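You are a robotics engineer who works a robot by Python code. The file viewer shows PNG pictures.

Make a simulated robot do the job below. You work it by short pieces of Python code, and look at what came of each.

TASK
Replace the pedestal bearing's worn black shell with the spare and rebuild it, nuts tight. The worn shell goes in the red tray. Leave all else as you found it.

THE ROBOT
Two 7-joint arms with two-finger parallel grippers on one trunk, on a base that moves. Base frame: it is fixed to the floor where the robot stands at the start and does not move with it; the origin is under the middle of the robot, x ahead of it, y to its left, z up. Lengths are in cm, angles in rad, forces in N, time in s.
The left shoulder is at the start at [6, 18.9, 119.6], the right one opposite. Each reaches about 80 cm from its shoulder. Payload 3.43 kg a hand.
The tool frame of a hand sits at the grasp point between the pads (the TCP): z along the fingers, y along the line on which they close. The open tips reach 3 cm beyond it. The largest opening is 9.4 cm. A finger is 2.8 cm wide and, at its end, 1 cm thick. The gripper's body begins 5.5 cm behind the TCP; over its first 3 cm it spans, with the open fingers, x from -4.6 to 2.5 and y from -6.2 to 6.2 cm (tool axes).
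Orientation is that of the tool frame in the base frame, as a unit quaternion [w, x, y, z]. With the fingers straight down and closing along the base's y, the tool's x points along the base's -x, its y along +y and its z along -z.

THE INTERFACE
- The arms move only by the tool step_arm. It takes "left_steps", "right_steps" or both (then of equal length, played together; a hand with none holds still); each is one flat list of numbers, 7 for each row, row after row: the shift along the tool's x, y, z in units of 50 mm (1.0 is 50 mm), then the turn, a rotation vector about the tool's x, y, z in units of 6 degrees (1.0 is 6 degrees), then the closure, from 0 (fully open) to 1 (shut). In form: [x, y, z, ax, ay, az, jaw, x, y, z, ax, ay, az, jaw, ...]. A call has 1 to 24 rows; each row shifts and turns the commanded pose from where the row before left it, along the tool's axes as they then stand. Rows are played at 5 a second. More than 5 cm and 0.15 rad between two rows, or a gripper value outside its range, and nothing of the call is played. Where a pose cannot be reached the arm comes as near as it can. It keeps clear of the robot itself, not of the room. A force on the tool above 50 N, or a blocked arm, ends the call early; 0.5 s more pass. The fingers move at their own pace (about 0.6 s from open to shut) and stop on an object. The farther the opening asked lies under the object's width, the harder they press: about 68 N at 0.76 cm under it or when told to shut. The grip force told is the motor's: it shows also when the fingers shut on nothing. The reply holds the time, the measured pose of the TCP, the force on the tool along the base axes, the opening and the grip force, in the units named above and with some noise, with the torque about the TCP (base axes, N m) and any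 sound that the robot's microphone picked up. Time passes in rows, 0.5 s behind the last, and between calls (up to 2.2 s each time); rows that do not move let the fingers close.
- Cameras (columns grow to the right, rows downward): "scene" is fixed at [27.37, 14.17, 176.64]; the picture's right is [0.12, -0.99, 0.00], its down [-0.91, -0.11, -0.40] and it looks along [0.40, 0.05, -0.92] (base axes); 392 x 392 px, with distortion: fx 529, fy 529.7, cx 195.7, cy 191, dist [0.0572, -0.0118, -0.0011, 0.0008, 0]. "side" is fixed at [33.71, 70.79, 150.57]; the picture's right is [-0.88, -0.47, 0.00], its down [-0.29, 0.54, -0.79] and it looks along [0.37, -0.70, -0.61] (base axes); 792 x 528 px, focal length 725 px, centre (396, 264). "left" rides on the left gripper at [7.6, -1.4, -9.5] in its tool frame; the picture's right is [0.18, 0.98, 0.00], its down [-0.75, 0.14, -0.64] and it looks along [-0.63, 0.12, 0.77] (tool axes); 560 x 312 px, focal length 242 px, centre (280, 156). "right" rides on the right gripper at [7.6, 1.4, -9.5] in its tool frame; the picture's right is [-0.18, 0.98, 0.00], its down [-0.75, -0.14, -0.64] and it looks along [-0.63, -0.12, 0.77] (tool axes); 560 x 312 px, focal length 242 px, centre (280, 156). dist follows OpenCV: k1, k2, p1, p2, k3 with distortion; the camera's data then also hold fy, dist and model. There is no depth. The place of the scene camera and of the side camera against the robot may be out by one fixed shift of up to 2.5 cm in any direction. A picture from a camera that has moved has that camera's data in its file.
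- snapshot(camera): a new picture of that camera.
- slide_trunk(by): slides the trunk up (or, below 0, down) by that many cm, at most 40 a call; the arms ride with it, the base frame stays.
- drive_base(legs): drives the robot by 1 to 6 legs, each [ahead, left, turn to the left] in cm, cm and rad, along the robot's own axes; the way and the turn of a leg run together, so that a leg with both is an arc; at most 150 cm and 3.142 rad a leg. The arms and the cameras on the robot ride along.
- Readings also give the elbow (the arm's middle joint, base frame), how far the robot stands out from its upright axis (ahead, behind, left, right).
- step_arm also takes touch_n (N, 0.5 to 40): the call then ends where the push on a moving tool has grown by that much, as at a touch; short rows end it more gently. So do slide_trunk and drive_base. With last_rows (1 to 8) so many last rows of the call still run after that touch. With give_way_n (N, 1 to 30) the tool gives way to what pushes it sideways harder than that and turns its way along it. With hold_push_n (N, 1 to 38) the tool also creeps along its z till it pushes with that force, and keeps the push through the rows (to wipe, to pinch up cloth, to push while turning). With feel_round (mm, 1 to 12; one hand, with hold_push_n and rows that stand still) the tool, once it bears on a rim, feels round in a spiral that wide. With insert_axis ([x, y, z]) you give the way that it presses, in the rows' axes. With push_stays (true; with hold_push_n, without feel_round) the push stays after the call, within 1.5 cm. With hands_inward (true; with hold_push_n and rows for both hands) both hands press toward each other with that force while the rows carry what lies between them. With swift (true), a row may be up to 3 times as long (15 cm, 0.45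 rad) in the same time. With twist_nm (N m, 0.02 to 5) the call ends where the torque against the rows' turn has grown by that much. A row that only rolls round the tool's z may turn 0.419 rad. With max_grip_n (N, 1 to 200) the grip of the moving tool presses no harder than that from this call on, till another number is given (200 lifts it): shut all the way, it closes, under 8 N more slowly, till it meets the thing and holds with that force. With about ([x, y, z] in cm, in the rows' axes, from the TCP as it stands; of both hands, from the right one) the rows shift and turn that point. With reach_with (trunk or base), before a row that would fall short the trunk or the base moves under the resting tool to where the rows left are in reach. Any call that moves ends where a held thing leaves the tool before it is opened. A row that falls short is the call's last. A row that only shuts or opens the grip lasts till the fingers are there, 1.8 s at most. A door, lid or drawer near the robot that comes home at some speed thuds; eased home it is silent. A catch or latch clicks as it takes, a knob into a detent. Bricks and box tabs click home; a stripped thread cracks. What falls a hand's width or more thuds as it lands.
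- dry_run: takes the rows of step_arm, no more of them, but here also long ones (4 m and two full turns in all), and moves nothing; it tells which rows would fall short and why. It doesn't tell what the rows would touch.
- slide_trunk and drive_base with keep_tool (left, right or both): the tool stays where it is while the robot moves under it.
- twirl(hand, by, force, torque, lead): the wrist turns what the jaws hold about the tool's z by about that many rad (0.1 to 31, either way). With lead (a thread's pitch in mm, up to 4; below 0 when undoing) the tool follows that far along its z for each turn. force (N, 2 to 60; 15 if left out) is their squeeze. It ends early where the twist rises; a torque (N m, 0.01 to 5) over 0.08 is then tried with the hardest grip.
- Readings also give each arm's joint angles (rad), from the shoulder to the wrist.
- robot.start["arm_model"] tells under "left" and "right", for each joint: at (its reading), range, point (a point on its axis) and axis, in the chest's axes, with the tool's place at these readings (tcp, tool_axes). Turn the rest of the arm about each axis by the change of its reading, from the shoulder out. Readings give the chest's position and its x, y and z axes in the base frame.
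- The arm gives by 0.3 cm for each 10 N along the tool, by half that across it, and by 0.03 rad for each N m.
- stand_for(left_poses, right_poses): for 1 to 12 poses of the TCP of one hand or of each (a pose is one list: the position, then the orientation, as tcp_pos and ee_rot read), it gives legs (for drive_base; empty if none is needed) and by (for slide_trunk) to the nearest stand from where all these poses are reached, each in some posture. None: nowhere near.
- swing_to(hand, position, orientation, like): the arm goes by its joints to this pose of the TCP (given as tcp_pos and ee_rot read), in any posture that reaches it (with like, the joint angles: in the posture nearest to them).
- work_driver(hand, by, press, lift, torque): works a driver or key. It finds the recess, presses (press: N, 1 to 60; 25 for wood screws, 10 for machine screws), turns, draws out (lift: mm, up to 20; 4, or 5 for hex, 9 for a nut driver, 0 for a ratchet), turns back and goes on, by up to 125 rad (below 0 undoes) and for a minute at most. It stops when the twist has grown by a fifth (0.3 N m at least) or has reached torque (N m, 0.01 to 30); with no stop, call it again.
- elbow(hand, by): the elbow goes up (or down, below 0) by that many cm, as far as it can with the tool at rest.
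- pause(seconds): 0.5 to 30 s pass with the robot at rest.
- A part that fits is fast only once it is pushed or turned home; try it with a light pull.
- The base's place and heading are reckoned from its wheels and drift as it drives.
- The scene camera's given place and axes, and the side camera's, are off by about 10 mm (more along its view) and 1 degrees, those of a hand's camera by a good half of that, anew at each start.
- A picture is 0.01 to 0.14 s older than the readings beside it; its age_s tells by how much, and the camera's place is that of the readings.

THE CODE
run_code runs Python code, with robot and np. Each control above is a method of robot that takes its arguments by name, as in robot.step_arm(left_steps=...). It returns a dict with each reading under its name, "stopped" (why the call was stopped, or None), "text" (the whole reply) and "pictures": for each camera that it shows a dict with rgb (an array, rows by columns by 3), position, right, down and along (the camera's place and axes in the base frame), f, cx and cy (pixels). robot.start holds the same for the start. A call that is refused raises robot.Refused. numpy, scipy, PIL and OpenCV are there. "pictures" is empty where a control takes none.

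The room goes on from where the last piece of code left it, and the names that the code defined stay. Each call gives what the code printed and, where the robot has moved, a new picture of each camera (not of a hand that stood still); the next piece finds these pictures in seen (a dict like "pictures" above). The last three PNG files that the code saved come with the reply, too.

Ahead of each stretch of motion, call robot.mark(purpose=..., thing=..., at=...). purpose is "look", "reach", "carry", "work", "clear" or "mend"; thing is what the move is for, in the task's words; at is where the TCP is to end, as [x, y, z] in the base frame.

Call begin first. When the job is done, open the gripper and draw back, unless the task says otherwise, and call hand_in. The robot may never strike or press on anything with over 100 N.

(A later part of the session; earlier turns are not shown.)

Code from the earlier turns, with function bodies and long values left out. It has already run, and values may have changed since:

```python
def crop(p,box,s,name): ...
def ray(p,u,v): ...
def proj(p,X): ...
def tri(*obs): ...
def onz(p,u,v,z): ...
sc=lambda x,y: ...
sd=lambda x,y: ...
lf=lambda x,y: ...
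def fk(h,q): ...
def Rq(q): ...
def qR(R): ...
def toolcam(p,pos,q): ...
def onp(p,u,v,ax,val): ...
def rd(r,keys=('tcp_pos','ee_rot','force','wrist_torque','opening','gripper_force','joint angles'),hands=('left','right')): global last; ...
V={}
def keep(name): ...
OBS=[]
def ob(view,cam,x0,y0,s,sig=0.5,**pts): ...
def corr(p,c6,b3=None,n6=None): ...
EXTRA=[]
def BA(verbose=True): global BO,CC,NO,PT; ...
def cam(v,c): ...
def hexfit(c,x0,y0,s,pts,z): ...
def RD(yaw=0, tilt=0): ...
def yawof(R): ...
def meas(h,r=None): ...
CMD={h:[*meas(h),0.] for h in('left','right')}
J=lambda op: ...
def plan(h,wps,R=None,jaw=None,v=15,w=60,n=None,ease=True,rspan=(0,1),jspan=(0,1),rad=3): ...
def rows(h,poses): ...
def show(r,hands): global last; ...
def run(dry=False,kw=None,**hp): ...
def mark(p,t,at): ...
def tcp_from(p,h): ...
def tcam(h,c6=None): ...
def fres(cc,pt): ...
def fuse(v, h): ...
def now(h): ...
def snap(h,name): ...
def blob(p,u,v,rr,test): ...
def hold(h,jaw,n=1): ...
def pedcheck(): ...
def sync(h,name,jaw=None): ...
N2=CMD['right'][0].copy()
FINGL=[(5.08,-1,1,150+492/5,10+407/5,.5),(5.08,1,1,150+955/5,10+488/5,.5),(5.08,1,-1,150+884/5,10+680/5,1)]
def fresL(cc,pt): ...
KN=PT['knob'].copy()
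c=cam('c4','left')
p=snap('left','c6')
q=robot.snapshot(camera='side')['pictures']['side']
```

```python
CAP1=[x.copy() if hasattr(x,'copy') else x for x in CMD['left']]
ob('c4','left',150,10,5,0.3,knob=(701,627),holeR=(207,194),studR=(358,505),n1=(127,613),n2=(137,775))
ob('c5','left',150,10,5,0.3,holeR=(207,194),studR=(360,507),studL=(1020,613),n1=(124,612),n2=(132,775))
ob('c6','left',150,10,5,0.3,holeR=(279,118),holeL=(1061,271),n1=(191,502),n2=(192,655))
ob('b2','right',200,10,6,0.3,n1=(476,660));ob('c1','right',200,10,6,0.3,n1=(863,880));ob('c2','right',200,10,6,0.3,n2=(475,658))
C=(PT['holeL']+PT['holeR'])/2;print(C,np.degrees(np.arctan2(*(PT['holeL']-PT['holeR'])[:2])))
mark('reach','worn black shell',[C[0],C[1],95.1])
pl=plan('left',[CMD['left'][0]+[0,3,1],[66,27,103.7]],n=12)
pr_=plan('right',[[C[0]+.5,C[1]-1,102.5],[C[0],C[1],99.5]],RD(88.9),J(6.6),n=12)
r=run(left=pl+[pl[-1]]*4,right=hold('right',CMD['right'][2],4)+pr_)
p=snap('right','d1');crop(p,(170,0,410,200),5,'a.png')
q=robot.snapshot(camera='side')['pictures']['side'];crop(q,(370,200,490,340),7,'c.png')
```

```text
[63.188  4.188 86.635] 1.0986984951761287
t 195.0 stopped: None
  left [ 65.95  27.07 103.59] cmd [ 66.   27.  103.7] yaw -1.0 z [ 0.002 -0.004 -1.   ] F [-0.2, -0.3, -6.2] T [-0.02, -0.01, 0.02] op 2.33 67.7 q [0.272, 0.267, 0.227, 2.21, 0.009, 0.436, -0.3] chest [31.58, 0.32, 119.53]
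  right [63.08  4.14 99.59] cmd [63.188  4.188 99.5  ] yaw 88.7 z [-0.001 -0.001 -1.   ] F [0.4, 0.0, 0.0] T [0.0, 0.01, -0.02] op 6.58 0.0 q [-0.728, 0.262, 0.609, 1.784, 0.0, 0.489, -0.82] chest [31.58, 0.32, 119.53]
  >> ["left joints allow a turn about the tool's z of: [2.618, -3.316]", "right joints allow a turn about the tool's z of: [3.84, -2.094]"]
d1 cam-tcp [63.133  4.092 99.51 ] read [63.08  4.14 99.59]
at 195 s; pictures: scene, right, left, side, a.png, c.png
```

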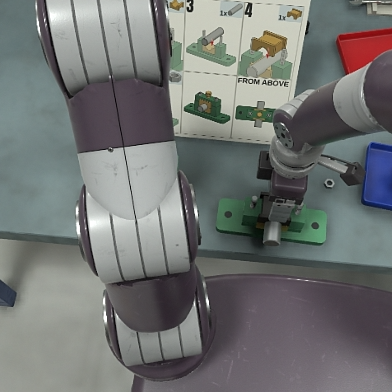

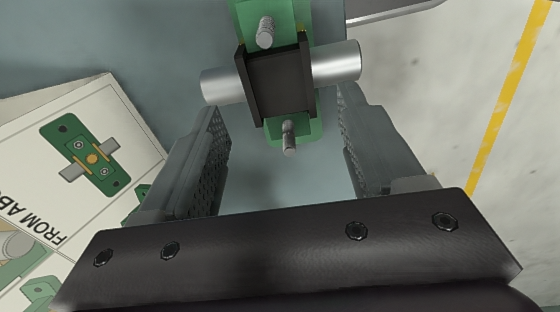

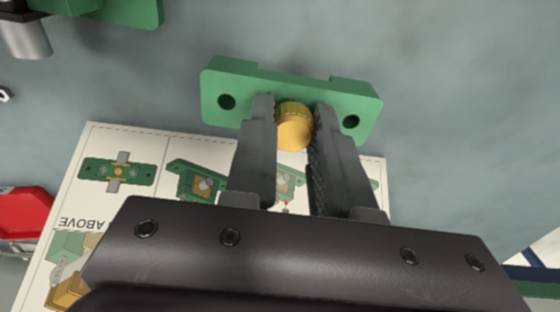

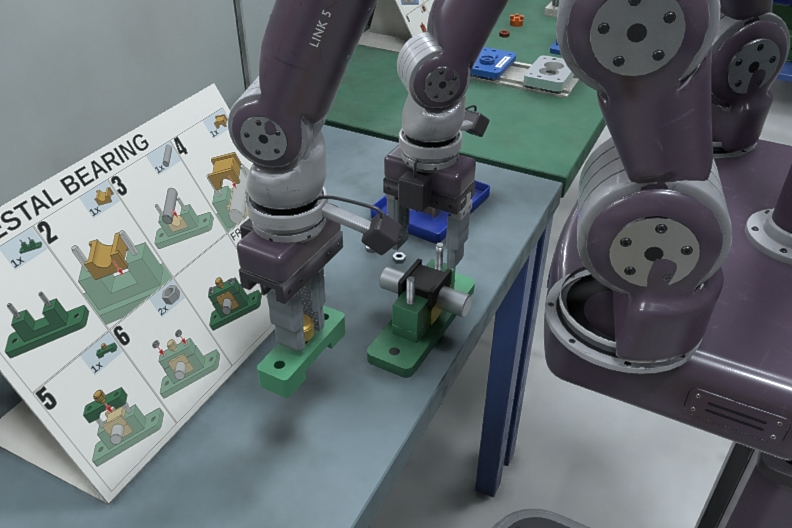

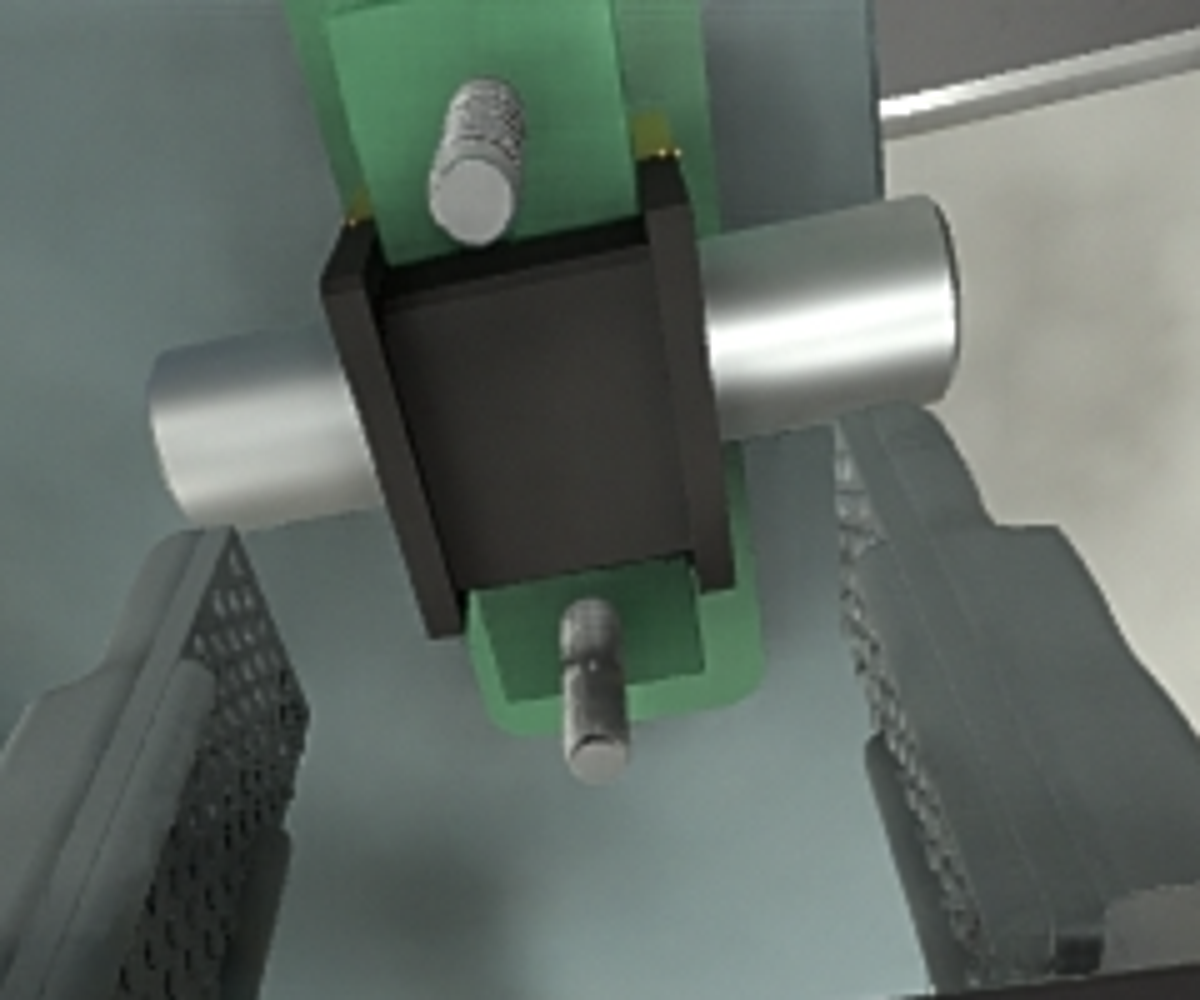

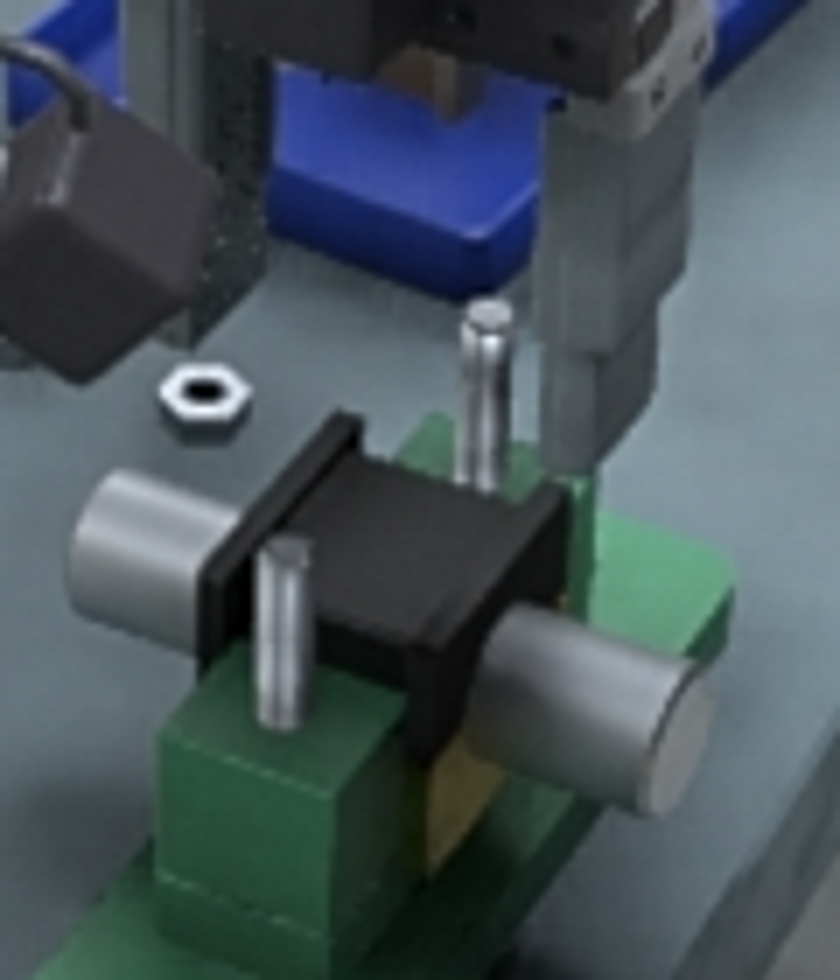

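```python
ob('d1','right',170,0,5,0.3,studR=(474,202),studL=(598,760))
ob('d1','right',170,0,5,0.4,vFR=(322,294),vNR=(692,203),vNL=(735,587),vFL=(429,639),pFL=(508,703),pNL=(704,671),pFR=(329,17))
ob('s0','side',370,200,7,0.4,studL=(286,549),n1=(205,391),vFR=(338,410),vNR=(571,485),vNL=(437,650),vFL=(198,579),pFL=(157,736),pNL=(331,799),pFR=(437,411),pNR=(597,466))
ob('c6','left',150,10,5,0.5,vNR=(535,131),vNL=(901,205),pNR=(377,111),pNL=(1022,239))
BA()
Q=np.array([onz(cam('d1','right'),170+x/5,y/5,93.1) for x,y in[(322,294),(692,203),(735,587),(429,639)]]);print(Q,Q.mean(0),NO['d1','right'])
```

```text
right [ 0.09   0.198  0.381 -0.007 -0.005  0.006] [0.026 0.046 0.057 0.002 0.002 0.001]
left [-0.497  0.024  0.253 -0.003 -0.008 -0.001] [0.036 0.043 0.07  0.002 0.002 0.002]
scene [ 0.834  1.097 -1.603  0.016 -0.006  0.003] [0.473 0.504 0.357 0.005 0.005 0.003]
side [ 1.406 -0.305  0.943 -0.001  0.003 -0.001] [0.247 0.26  0.268 0.003 0.003 0.003]
{'s0': array([-0.602,  0.078,  0.002]), 's1': array([-0.266, -0.019,  0.   ])}
nutL [63.254  8.054 94.938] [0.02  0.023 0.062]
nutR [63.096  0.272 94.952] [0.02  0.02  0.063]
knob [63.199  4.207 96.739] [0.018 0.018 0.058]
holeL [63.339 12.178 86.596] [0.027 0.03  0.072]
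holeR [63.021 -3.813 86.596] [0.018 0.021 0.073]
shaft [57.284  4.259 90.473] [0.044 0.042 0.084]
spFL [ 77.267 -18.958  87.81 ] [0.118 0.082 0.157]
spFR [ 76.546 -24.387  88.087] [0.127 0.11  0.169]
spNR [ 71.707 -23.903  88.039] [0.1   0.1   0.161]
spNL [ 72.357 -18.402  87.889] [0.093 0.074 0.149]
spNRb [ 71.736 -23.905  85.443] [0.119 0.116 0.204]
spNLb [ 72.255 -18.391  85.554] [0.098 0.079 0.166]
boardR [79.82   2.303 85.376] [0.055 0.051 0.091]
boardL [79.29  44.334 85.389] [0.124 0.134 0.102]
boardTR [ 94.829   2.521 111.557] [0.708 0.611 0.388]
studR [63.091  0.326 95.385] [0.02  0.023 0.06 ]
wFL [65.616  6.816 93.173] [0.027 0.021 0.078]
wFR [65.508  1.438 93.074] [0.452 0.667 1.272]
studL [63.273  8.079 95.327] [0.027 0.029 0.068]
n1 [72.441 -6.478 85.76 ] [0.029 0.03  0.07 ]
n2 [77.312 -6.839 85.757] [0.039 0.037 0.081]
vFR [65.522  1.521 93.111] [0.035 0.033 0.085]
vNR [60.751  1.47  93.067] [0.027 0.028 0.081]
vNL [60.863  6.964 93.146] [0.029 0.035 0.077]
vFL [65.653  6.971 92.961] [0.037 0.042 0.079]
pFL [65.05   9.552 91.443] [0.04  0.046 0.081]
pNL [61.532  9.572 91.447] [0.032 0.039 0.079]
pFR [64.72  -1.181 91.562] [0.034 0.033 0.094]
pNR [61.278 -1.059 91.563] [0.046 0.054 0.113]
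cost 52.554586702944086 [(('s0', 'side', 'boardR'), [0.3, -1.4])]
[[65.528  1.525 93.1  ]
 [60.743  1.458 93.1  ]
 [60.863  6.985 93.1  ]
 [65.648  6.896 93.1  ]] [63.196  4.216 93.1  ] [ 0.027  0.053  0.005  0.    -0.    -0.   ]
at 195 s; pictures: none, as the robot has not moved
```

```python
C=np.array([63.19,4.21,0])
sync('right','d1');CMD['right'][0]+=NO['d1','right'][:3]
r=run(right=plan('right',[C+[0,0,95.08]],RD(88.9),J(6.0),n=9),kw=dict(touch_n=5))
p=snap('right','d2');crop(p,(170,0,410,200),5,'a.png')
if not r['stopped']:
    mark('carry','worn black shell',[102,-16,89.5])
    r=run(right=hold('right',1.0,1))
    p=snap('right','d3');crop(p,(170,0,410,200),5,'b.png')
q=robot.snapshot(camera='side')['pictures']['side'];crop(q,(370,200,490,340),7,'c.png')
print('red',[onz(cam('s0','side'),x/3,80+y/3,87.0) for x,y in[(757,184),(953,202),(860,350)]],[onz(cam('s0','scene'),292+x/5,y/5,87.0) for x,y in[(230,178),(297,420)]])
print(tri((cam('s0','side'),860/3,80+350/3),(cam('s0','scene'),292+297/5,420/5)),tri((cam('s0','scene'),292+395/5,713/5),(cam('s0','side'),350+108/5,150+293/5)))
```

```text
t 197.5 stopped: None
  right [63.25  4.36 95.11] cmd [63.19  4.21 95.08] yaw 88.9 z [-0.001  0.004 -1.   ] F [0.4, -0.4, 0.3] T [0.0, 0.01, 0.02] op 5.97 0.0 q [-0.726, 0.368, 0.665, 1.733, 0.005, 0.374, -0.827] chest [31.59, 0.34, 119.53]
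  >> ["right joints allow a turn about the tool's z of: [3.84, -2.094]"]
d2 cam-tcp [63.258  4.227 95.195] read [63.25  4.36 95.11]
t 198.4 stopped: None
  right [63.24  4.31 95.13] cmd [63.19  4.21 95.08] yaw 88.9 z [-0.001  0.001 -1.   ] F [-1.0, -1.0, -0.3] T [0.0, -0.03, 0.0] op 4.8 68.2 q [-0.728, 0.367, 0.663, 1.733, 0.003, 0.375, -0.826] chest [31.58, 0.33, 119.53]
  >> ["right joints allow a turn about the tool's z of: [3.84, -2.094]"]
d3 cam-tcp [63.206  4.217 95.225] read [63.24  4.31 95.13]
red [array([111.532, -23.037,  87.   ]), array([ 99.804, -26.774,  87.   ]), array([ 95.224, -10.476,  87.   ])] [array([107.227,  -7.198,  87.   ]), array([ 94.926, -10.115,  87.   ])]
(array([ 94.794, -10.031,  87.316]), [0.09, 0.09]) (array([ 81.396, -13.91 ,  87.029]), [0.04, 0.04])
at 198 s; pictures: scene, right, side, a.png, b.png, c.png
```

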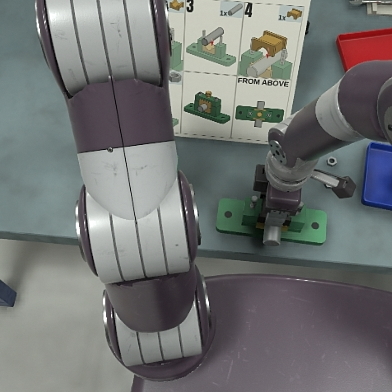

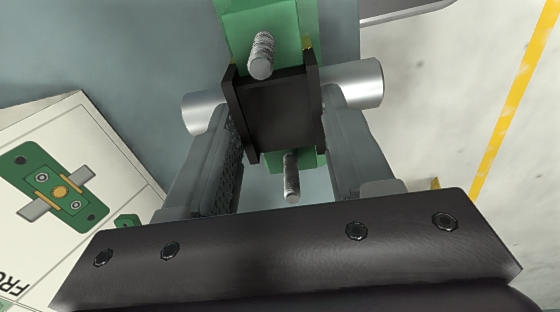

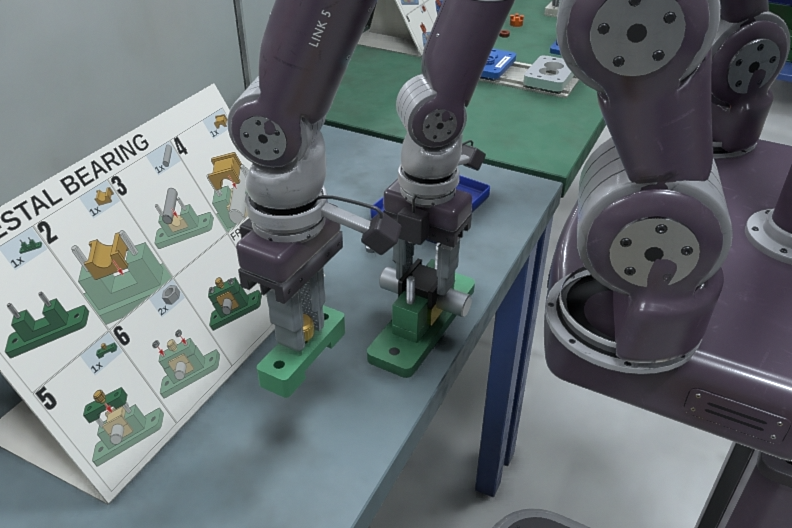

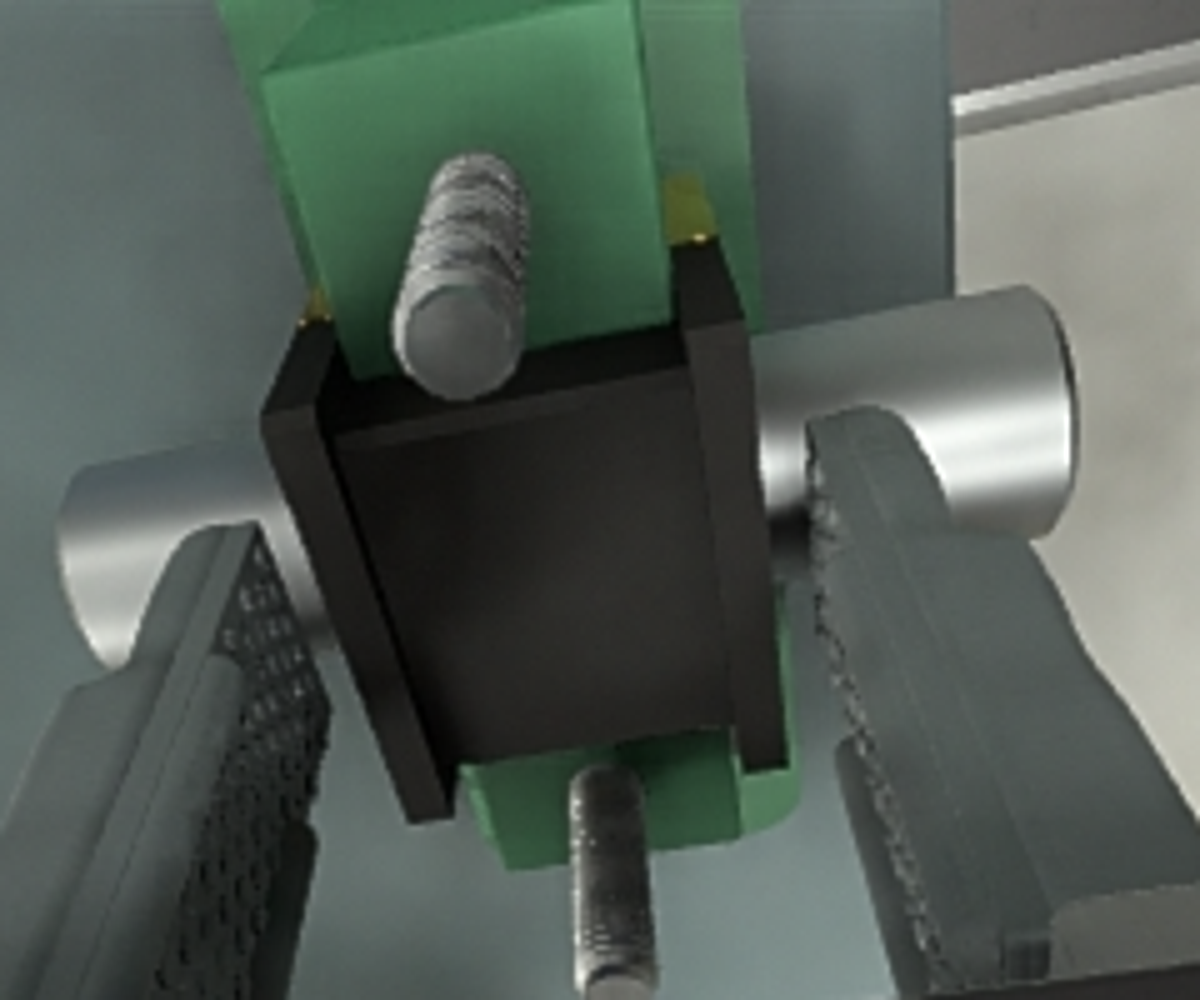

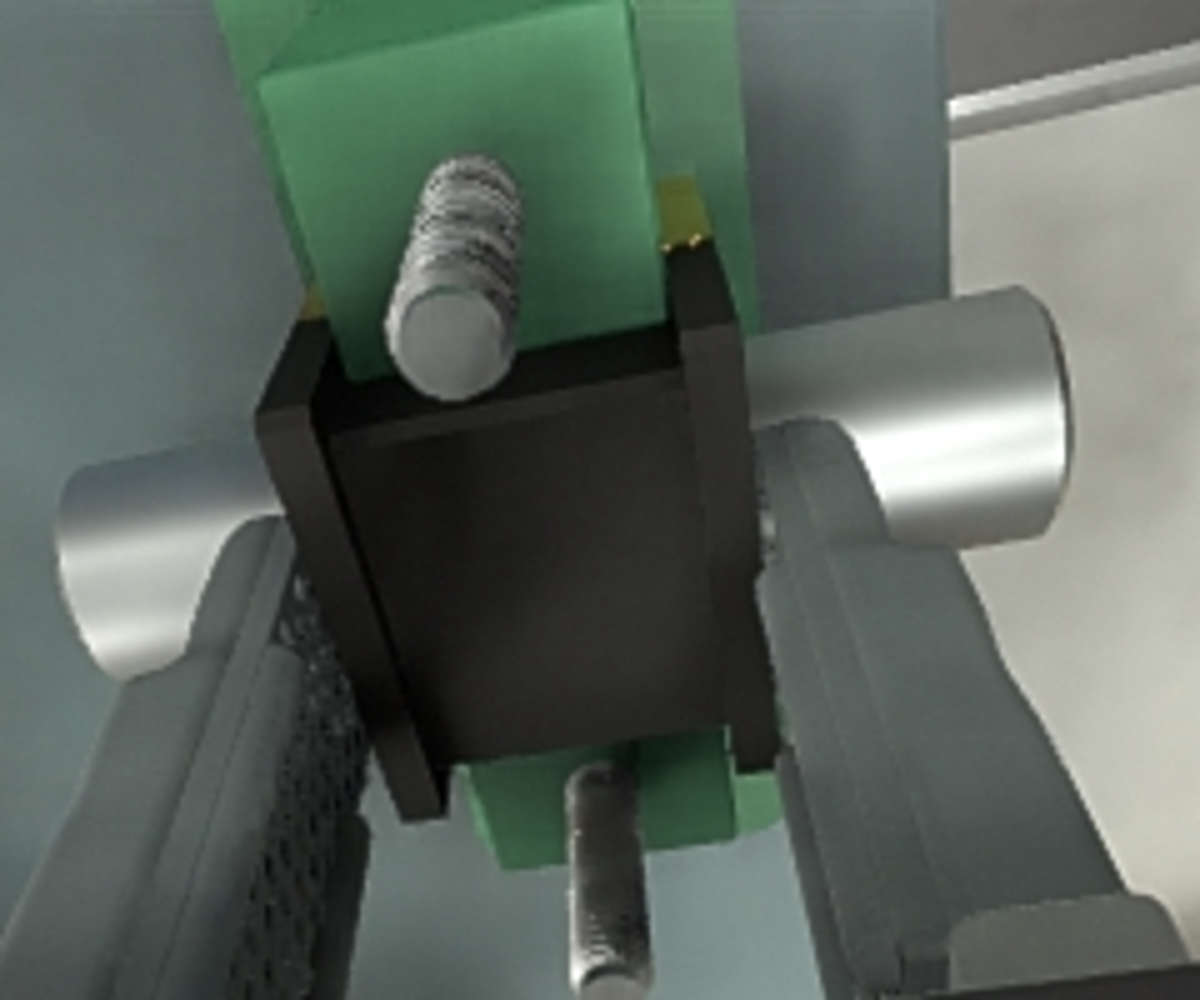

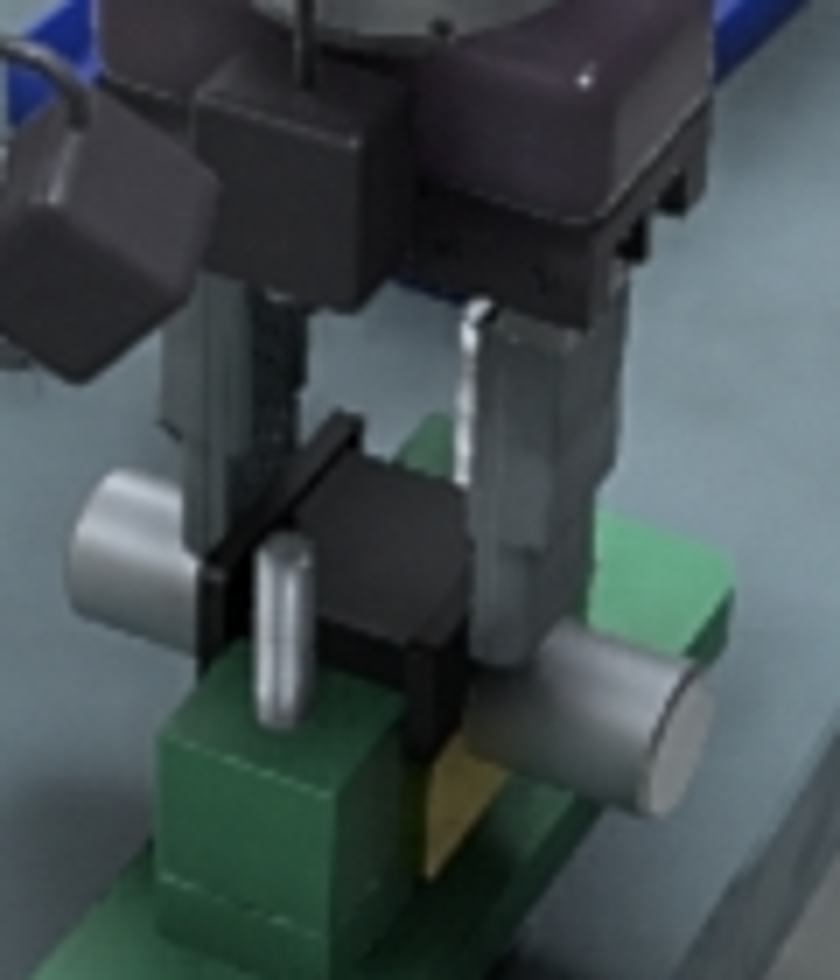

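```python
SH0=[x.copy() if hasattr(x,'copy') else x for x in CMD['right']]
for tl in(13,15,17):
    print(tl,end=' ');run(dry=True,right=plan('right',[C+[0,0,102.5],[75,-13,101.5],[98.5,-15.7,98],[101,-15.7,90.4]],RD(100,tl),n=24))
r=run(right=plan('right',[C+[0,0,98.3]],n=7),kw=dict(touch_n=15))
p=snap('right','d4');crop(p,(170,0,410,200),5,'a.png')
q=robot.snapshot(camera='side')['pictures']['side'];V['d4']['pics']['side']=q;crop(q,(370,200,490,340),7,'c.png')
```

```text
13 right hand would fall short: row 24 (row 24: joint 6 at its end (1 is at the shoulder); short by 1.1 cm and 0.0 rad; no clear posture reaches the last pose from here; it does with the base 10.0 cm ahead and 0.0 to the left; it does with the tool turned by [0.052, -0.262, 0.017] rad about the base axes; with reach_with the robot looks for a place from which the rows are in reach)
15 every row is in reach
17 every row is in reach
t 200.3 stopped: None
  right [63.24  4.2  98.24] cmd [63.19  4.21 98.3 ] yaw 88.9 z [-0.003  0.    -1.   ] F [-0.9, 0.3, -3.2] T [0.0, 0.0, 0.0] op 4.8 67.8 q [-0.726, 0.29, 0.627, 1.772, 0.002, 0.454, -0.826] chest [31.6, 0.33, 119.53]
  >> ["right joints allow a turn about the tool's z of: [3.84, -2.094]"]
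d4 cam-tcp [63.2    4.233 98.311] read [63.24  4.2  98.24]
at 200 s; pictures: scene, right, side, a.png, c.png
```

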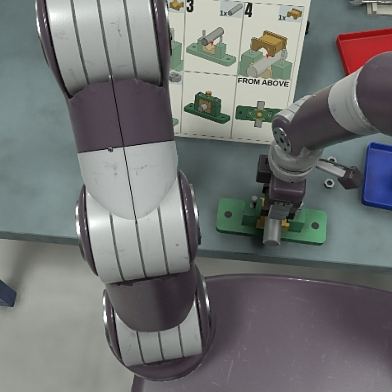

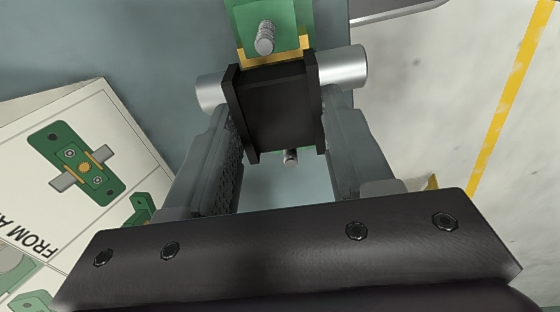

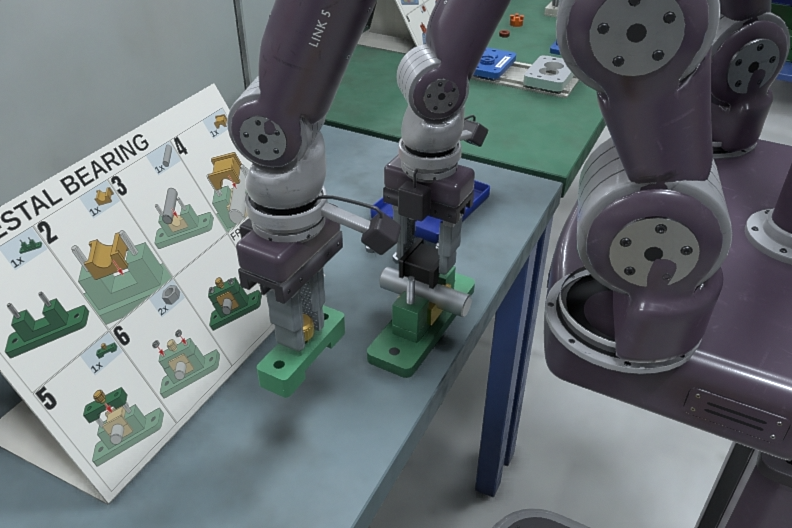

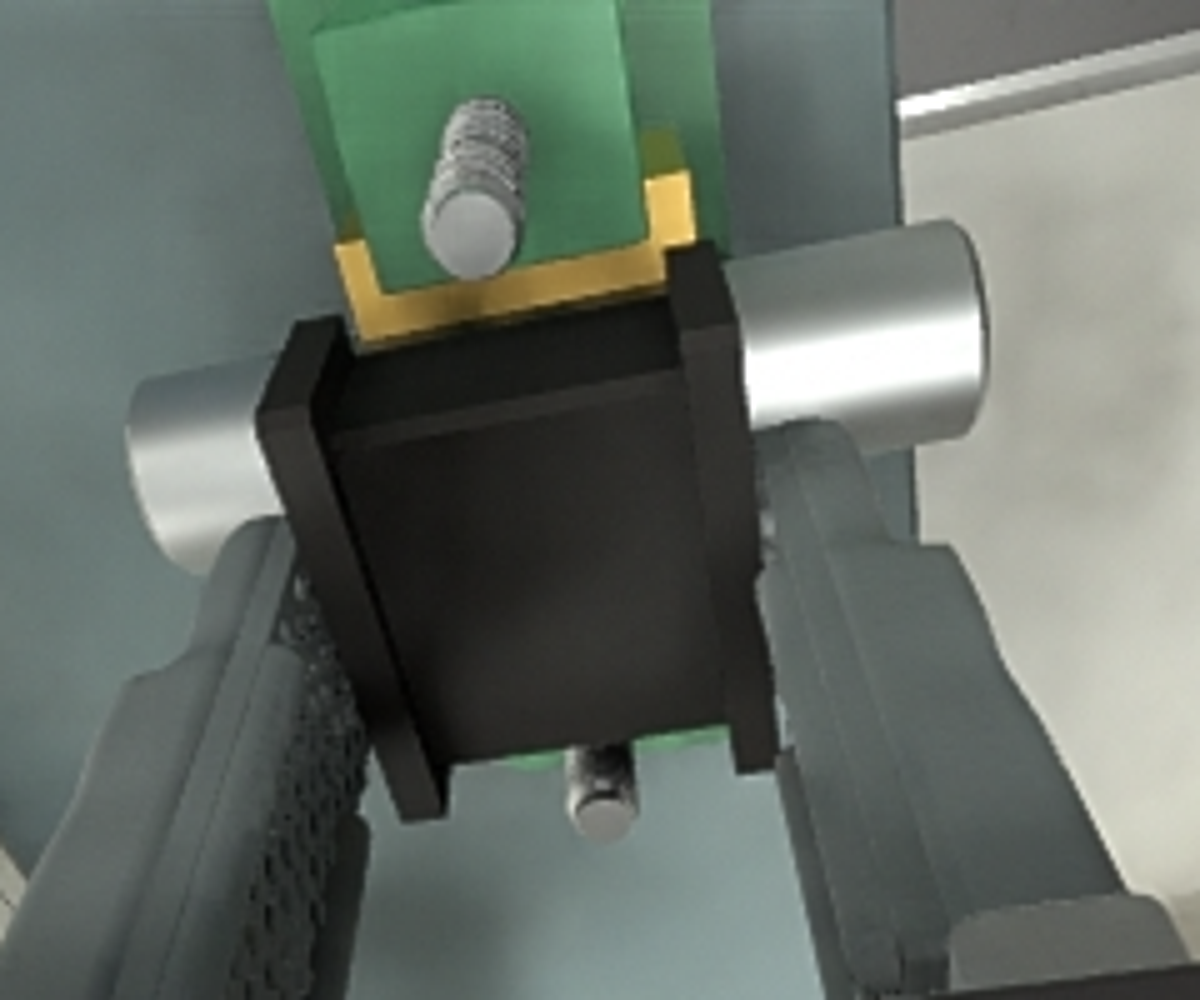

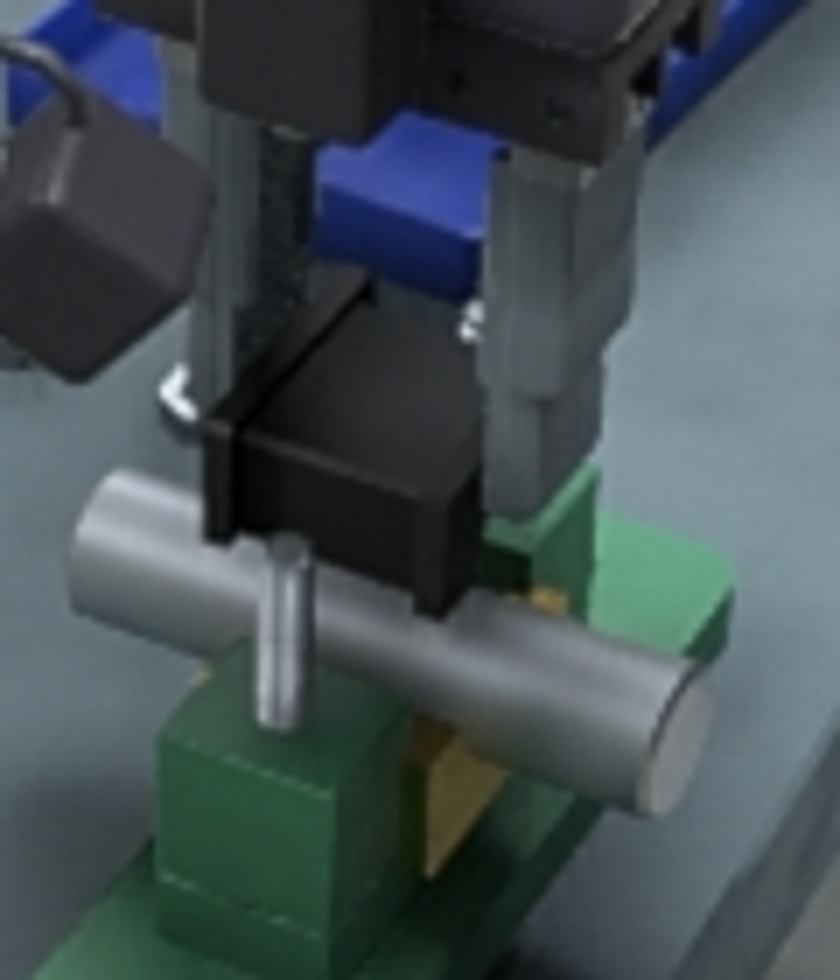

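```python
T=np.array([101.0,-15.8,0])
mark('carry','worn black shell',T+[0,0,90.5])
ps=plan('right',[C+[0,0,103.5],[75,-12.5,102],[98.5,-15.7,98],T+[0,0,91.8]],RD(90,16.5),n=22,rspan=(.12,.85),rad=2.8)
run(dry=True,right=ps)
r=run(right=ps)
p=snap('right','e1')
```

```text
every row is in reach
t 205.6 stopped: None
  right [101.19 -15.64  91.89] cmd [101.  -15.8  91.8] yaw 90.0 z [ 0.283  0.003 -0.959] F [-0.2, 0.4, -2.5] T [-0.01, 0.02, -0.01] op 4.8 67.8 q [-0.051, 1.398, 0.07, 0.55, -0.016, 0.833, -1.51] chest [31.77, 0.19, 119.48]
  >> ["right joints allow a turn about the tool's z of: [4.538, -1.396]"]
e1 cam-tcp [101.217 -15.655  91.859] read [101.19 -15.64  91.89]
at 206 s; pictures: scene, right, side
```

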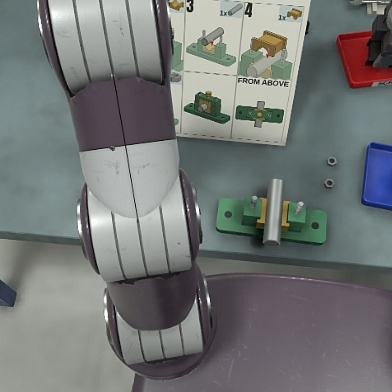

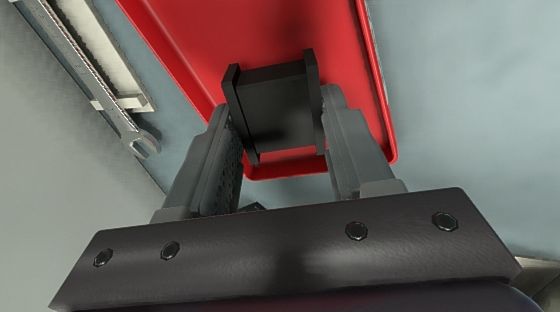

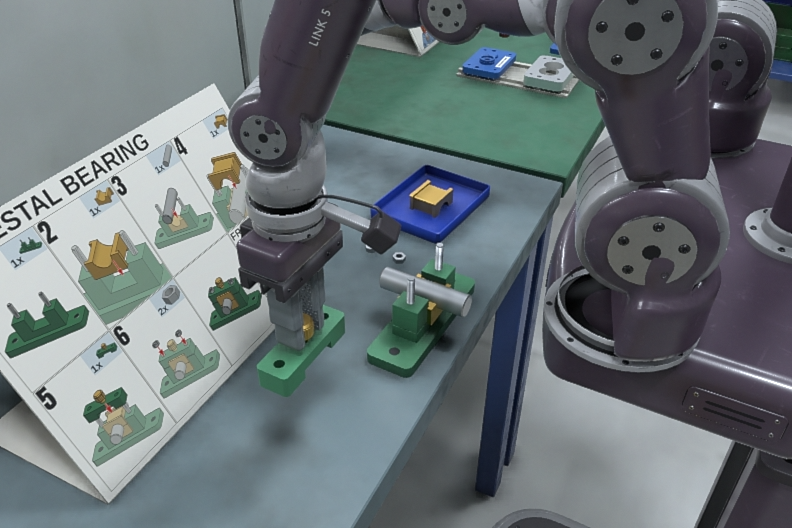

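```python
r=run(right=plan('right',[T+[0,0,90.1]],n=9,ease=False),kw=dict(touch_n=3))
mark('clear','worn black shell',T+[-2,0,97])
p0,Rr,_=CMD['right']
r=run(right=[(p0,Rr,J(o)) for o in(4.9,5.3,5.8,6.6)])
p=snap('right','e2')
```

```text
t 208.0 stopped: stopped in row 9 (right hand): the force on the tool changed by as much as was asked; the commanded pose now lies on the row's line, as far along as the tool got
  right [101.13 -15.6   90.53] cmd [101.13 -15.6   90.53] yaw 90.0 z [ 0.283  0.003 -0.959] F [0.1, -1.0, -0.5] T [-0.03, 0.01, 0.02] op 4.8 67.7 q [-0.052, 1.442, 0.061, 0.525, -0.017, 0.826, -1.508] chest [31.74, 0.19, 119.48]
  >> ["right joints allow a turn about the tool's z of: [4.538, -1.396]", "stopped in row 9 (right hand): the force on the tool changed by as much as was asked; the commanded pose now lies on the row's line, as far along as the tool got"]
t 209.6 stopped: None
  right [101.1  -15.59  90.49] cmd [101.13 -15.6   90.53] yaw 89.9 z [ 0.29   0.001 -0.957] F [-0.6, 0.4, 0.3] T [0.02, -0.01, 0.02] op 6.56 0.1 q [-0.051, 1.433, 0.07, 0.534, -0.019, 0.81, -1.508] chest [31.72, 0.2, 119.48]
  >> ["right joints allow a turn about the tool's z of: [4.538, -1.396]"]
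e2 cam-tcp [101.095 -15.76   90.493] read [101.1  -15.59  90.49]
at 210 s; pictures: scene, right, side
```

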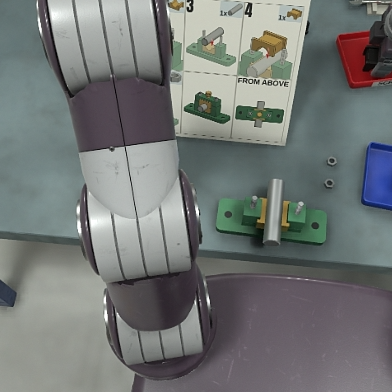

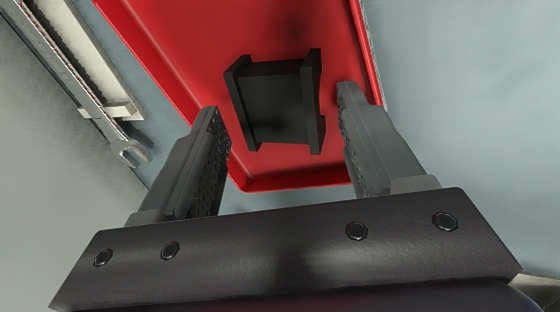

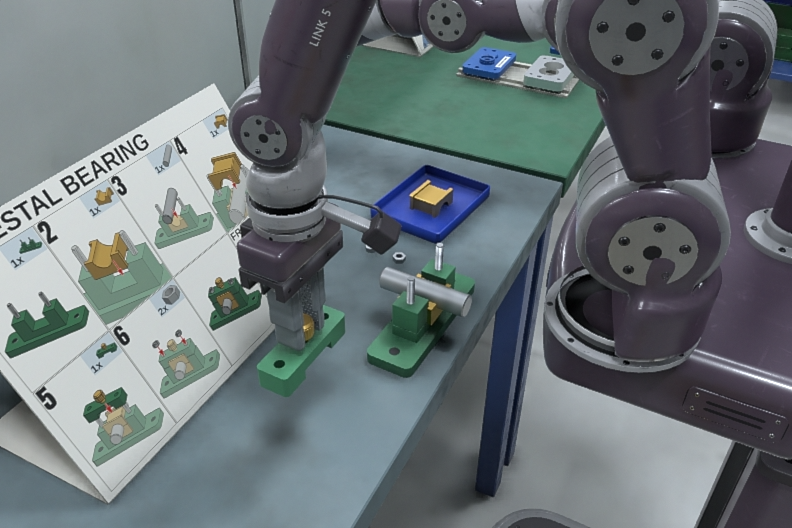

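```python
SP=np.array([74.47,-21.41,0])
sync('right','e2');CMD['right'][1]=RD(90,16.7)
mark('reach','spare shell',SP+[0,0,90.05])
p0=CMD['right'][0]
r=run(right=plan('right',[p0+[-1.6,0,6.5],SP+[1,0,98],SP+[0,0,93.0]],RD(83.2),J(6.4),n=16,rspan=(.15,.85),rad=2.8))
p=snap('right','e3');crop(p,(170,0,410,200),5,'a.png')
```

```text
t 213.8 stopped: None
  right [ 74.45 -21.28  92.98] cmd [ 74.47 -21.41  93.  ] yaw 83.4 z [ 0.002  0.007 -1.   ] F [0.0, 0.1, 0.0] T [-0.03, 0.03, -0.01] op 6.56 0.1 q [0.077, 0.483, 0.649, 1.607, 0.019, 0.398, -1.546] chest [31.67, 0.16, 119.55]
  >> ["right joints allow a turn about the tool's z of: [4.538, -1.396]"]
e3 cam-tcp [ 74.509 -21.356  93.016] read [ 74.45 -21.28  92.98]
at 214 s; pictures: scene, right, side, a.png
```

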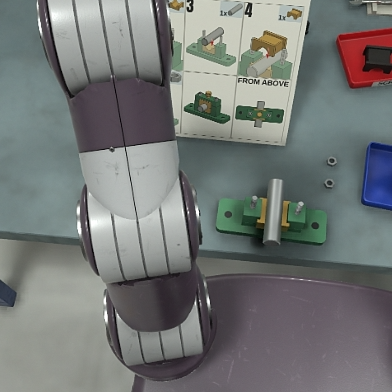

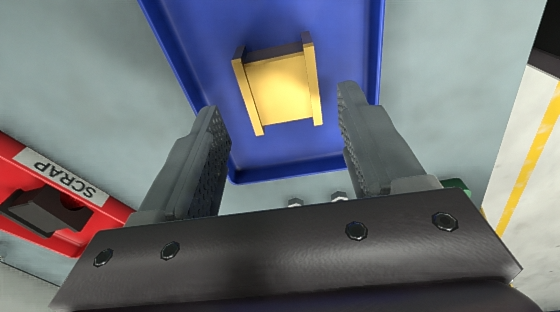

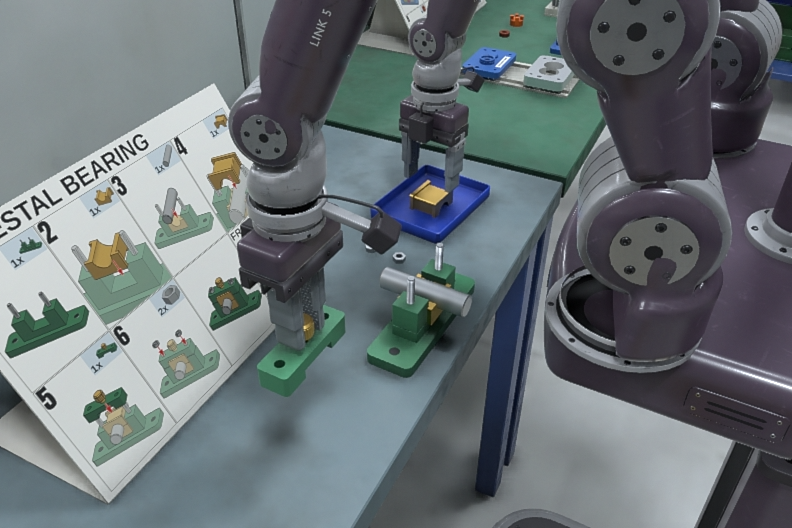

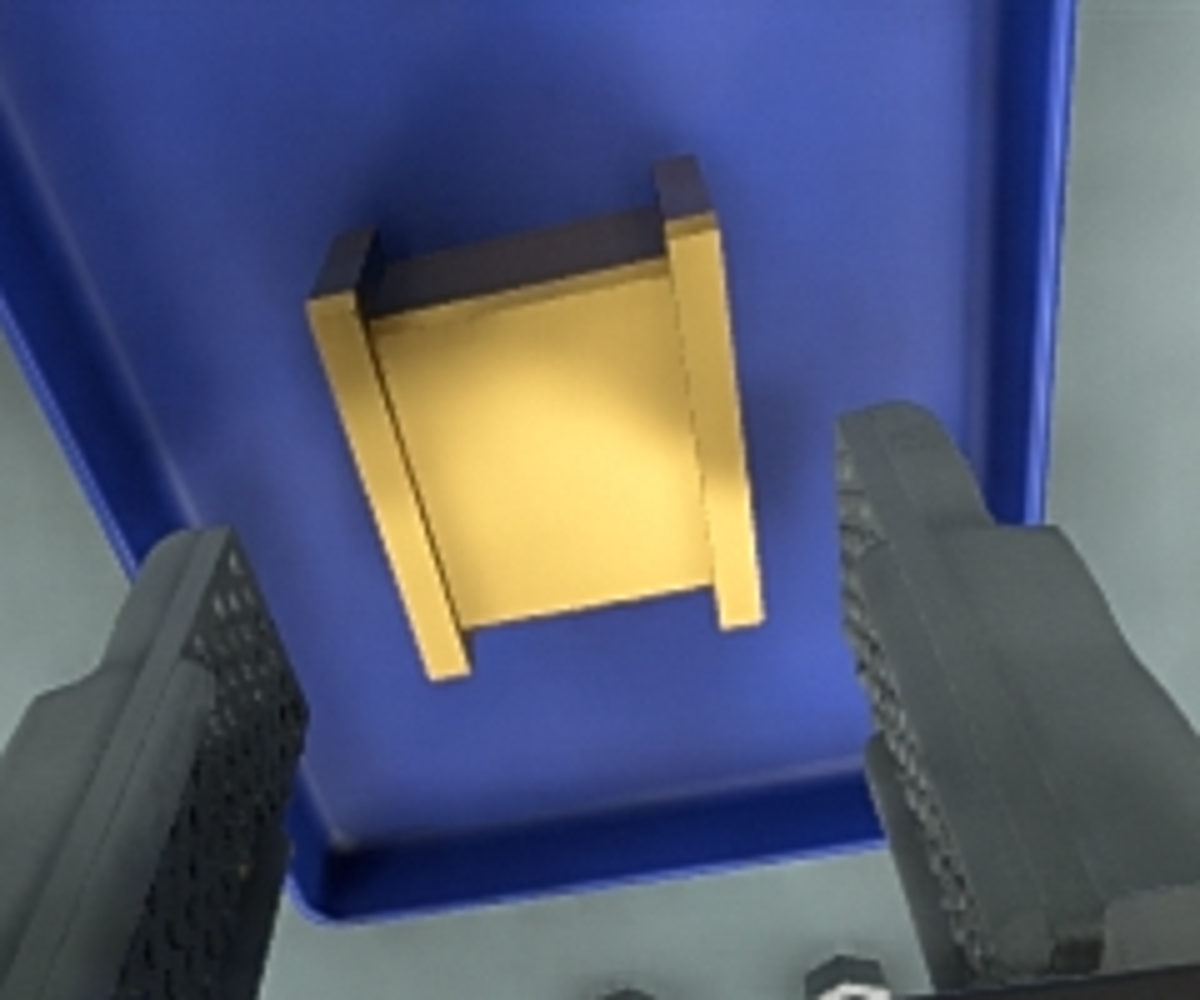

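```python
tc=tcam('right')
def rect(c,pts,z):
    Q=np.array([onz(c,170+x/5,y/5,z) for x,y in pts]);a=(Q[1]-Q[0]+Q[2]-Q[3])/2;b=(Q[3]-Q[0]+Q[2]-Q[1])/2
    print(z,'c',Q.mean(0),'len %.3f wid %.3f'%(np.linalg.norm(a),np.linalg.norm(b)),'ang %.2f %.2f'%(np.degrees(np.arctan2(a[1],a[0])),np.degrees(np.arctan2(b[1],b[0]))));return Q.mean(0)
Wd=[(256,414),(737,323),(777,768),(401,823)];Sp=[(306,302),(713,212),(765,623),(431,682)]
for z in(2.0,2.1,2.2):rect(tc,Wd,z)
for z in(5.0,5.1,5.2):rect(tc,Sp,z)
for z in(87.9,88.0):rect(cam('e3','right'),Sp,z)
rect(cam('d3','right'),Wd,93.07)
```

```text
2.0 c [ 0.133 -0.026  2.   ] len 4.744 wid 5.523 ang 90.13 -179.48
2.1 c [ 0.071 -0.038  2.1  ] len 4.785 wid 5.572 ang 90.13 -179.48
2.2 c [ 0.008 -0.051  2.2  ] len 4.827 wid 5.621 ang 90.13 -179.48
5.0 c [0.208 0.119 5.   ] len 4.820 wid 5.560 ang 89.06 179.04
5.1 c [0.159 0.11  5.1  ] len 4.854 wid 5.599 ang 89.06 179.04
5.2 c [0.111 0.101 5.2  ] len 4.888 wid 5.638 ang 89.06 179.04
87.9 c [ 74.36  -21.429  87.9  ] len 4.854 wid 5.615 ang 174.26 84.22
88.0 c [ 74.345 -21.477  88.   ] len 4.820 wid 5.576 ang 174.26 84.22
93.07 c [63.258  4.2   93.07 ] len 4.788 wid 5.579 ang 178.69 88.33
at 214 s; pictures: none, as the robot has not moved
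```

```python
sync('right','e3')
tgt=CMD['right'][0]+CMD['right'][1]@np.array([0.2,0.12,5.0])-RD(84.3)@np.array([0.05,-0.04,2.13]);print(tgt)
r=run(right=plan('right',[tgt],RD(84.3),J(5.9),n=6),kw=dict(touch_n=6))
p=snap('right','e4');crop(p,(170,0,410,200),5,'a.png')
mark('carry','spare shell',C+[0,0,95.15])
r=run(right=hold('right',1.0,1))
p=snap('right','e5');crop(p,(170,0,410,200),5,'b.png')
```

```text
[ 74.31  -21.417  90.127]
t 215.6 stopped: None
  right [ 74.47 -21.52  90.06] cmd [ 74.31  -21.417  90.127] yaw 84.3 z [-0.006 -0.003 -1.   ] F [0.8, 0.4, -0.4] T [0.01, 0.0, 0.0] op 5.97 0.0 q [0.077, 0.562, 0.672, 1.566, -0.009, 0.346, -1.539] chest [31.66, 0.16, 119.55]
  >> ["right joints allow a turn about the tool's z of: [4.538, -1.396]"]
e4 cam-tcp [ 74.408 -21.556  90.028] read [ 74.47 -21.52  90.06]
t 216.5 stopped: None
  right [ 74.47 -21.49  90.08] cmd [ 74.31  -21.417  90.127] yaw 84.3 z [-0.002 -0.004 -1.   ] F [0.9, -0.7, -0.9] T [0.03, 0.02, 0.01] op 4.79 67.7 q [0.077, 0.559, 0.674, 1.569, -0.01, 0.34, -1.536] chest [31.67, 0.14, 119.55]
  >> ["right joints allow a turn about the tool's z of: [4.538, -1.396]"]
e5 cam-tcp [ 74.397 -21.442  89.944] read [ 74.47 -21.49  90.08]
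at 217 s; pictures: scene, right, side, a.png, b.png
```

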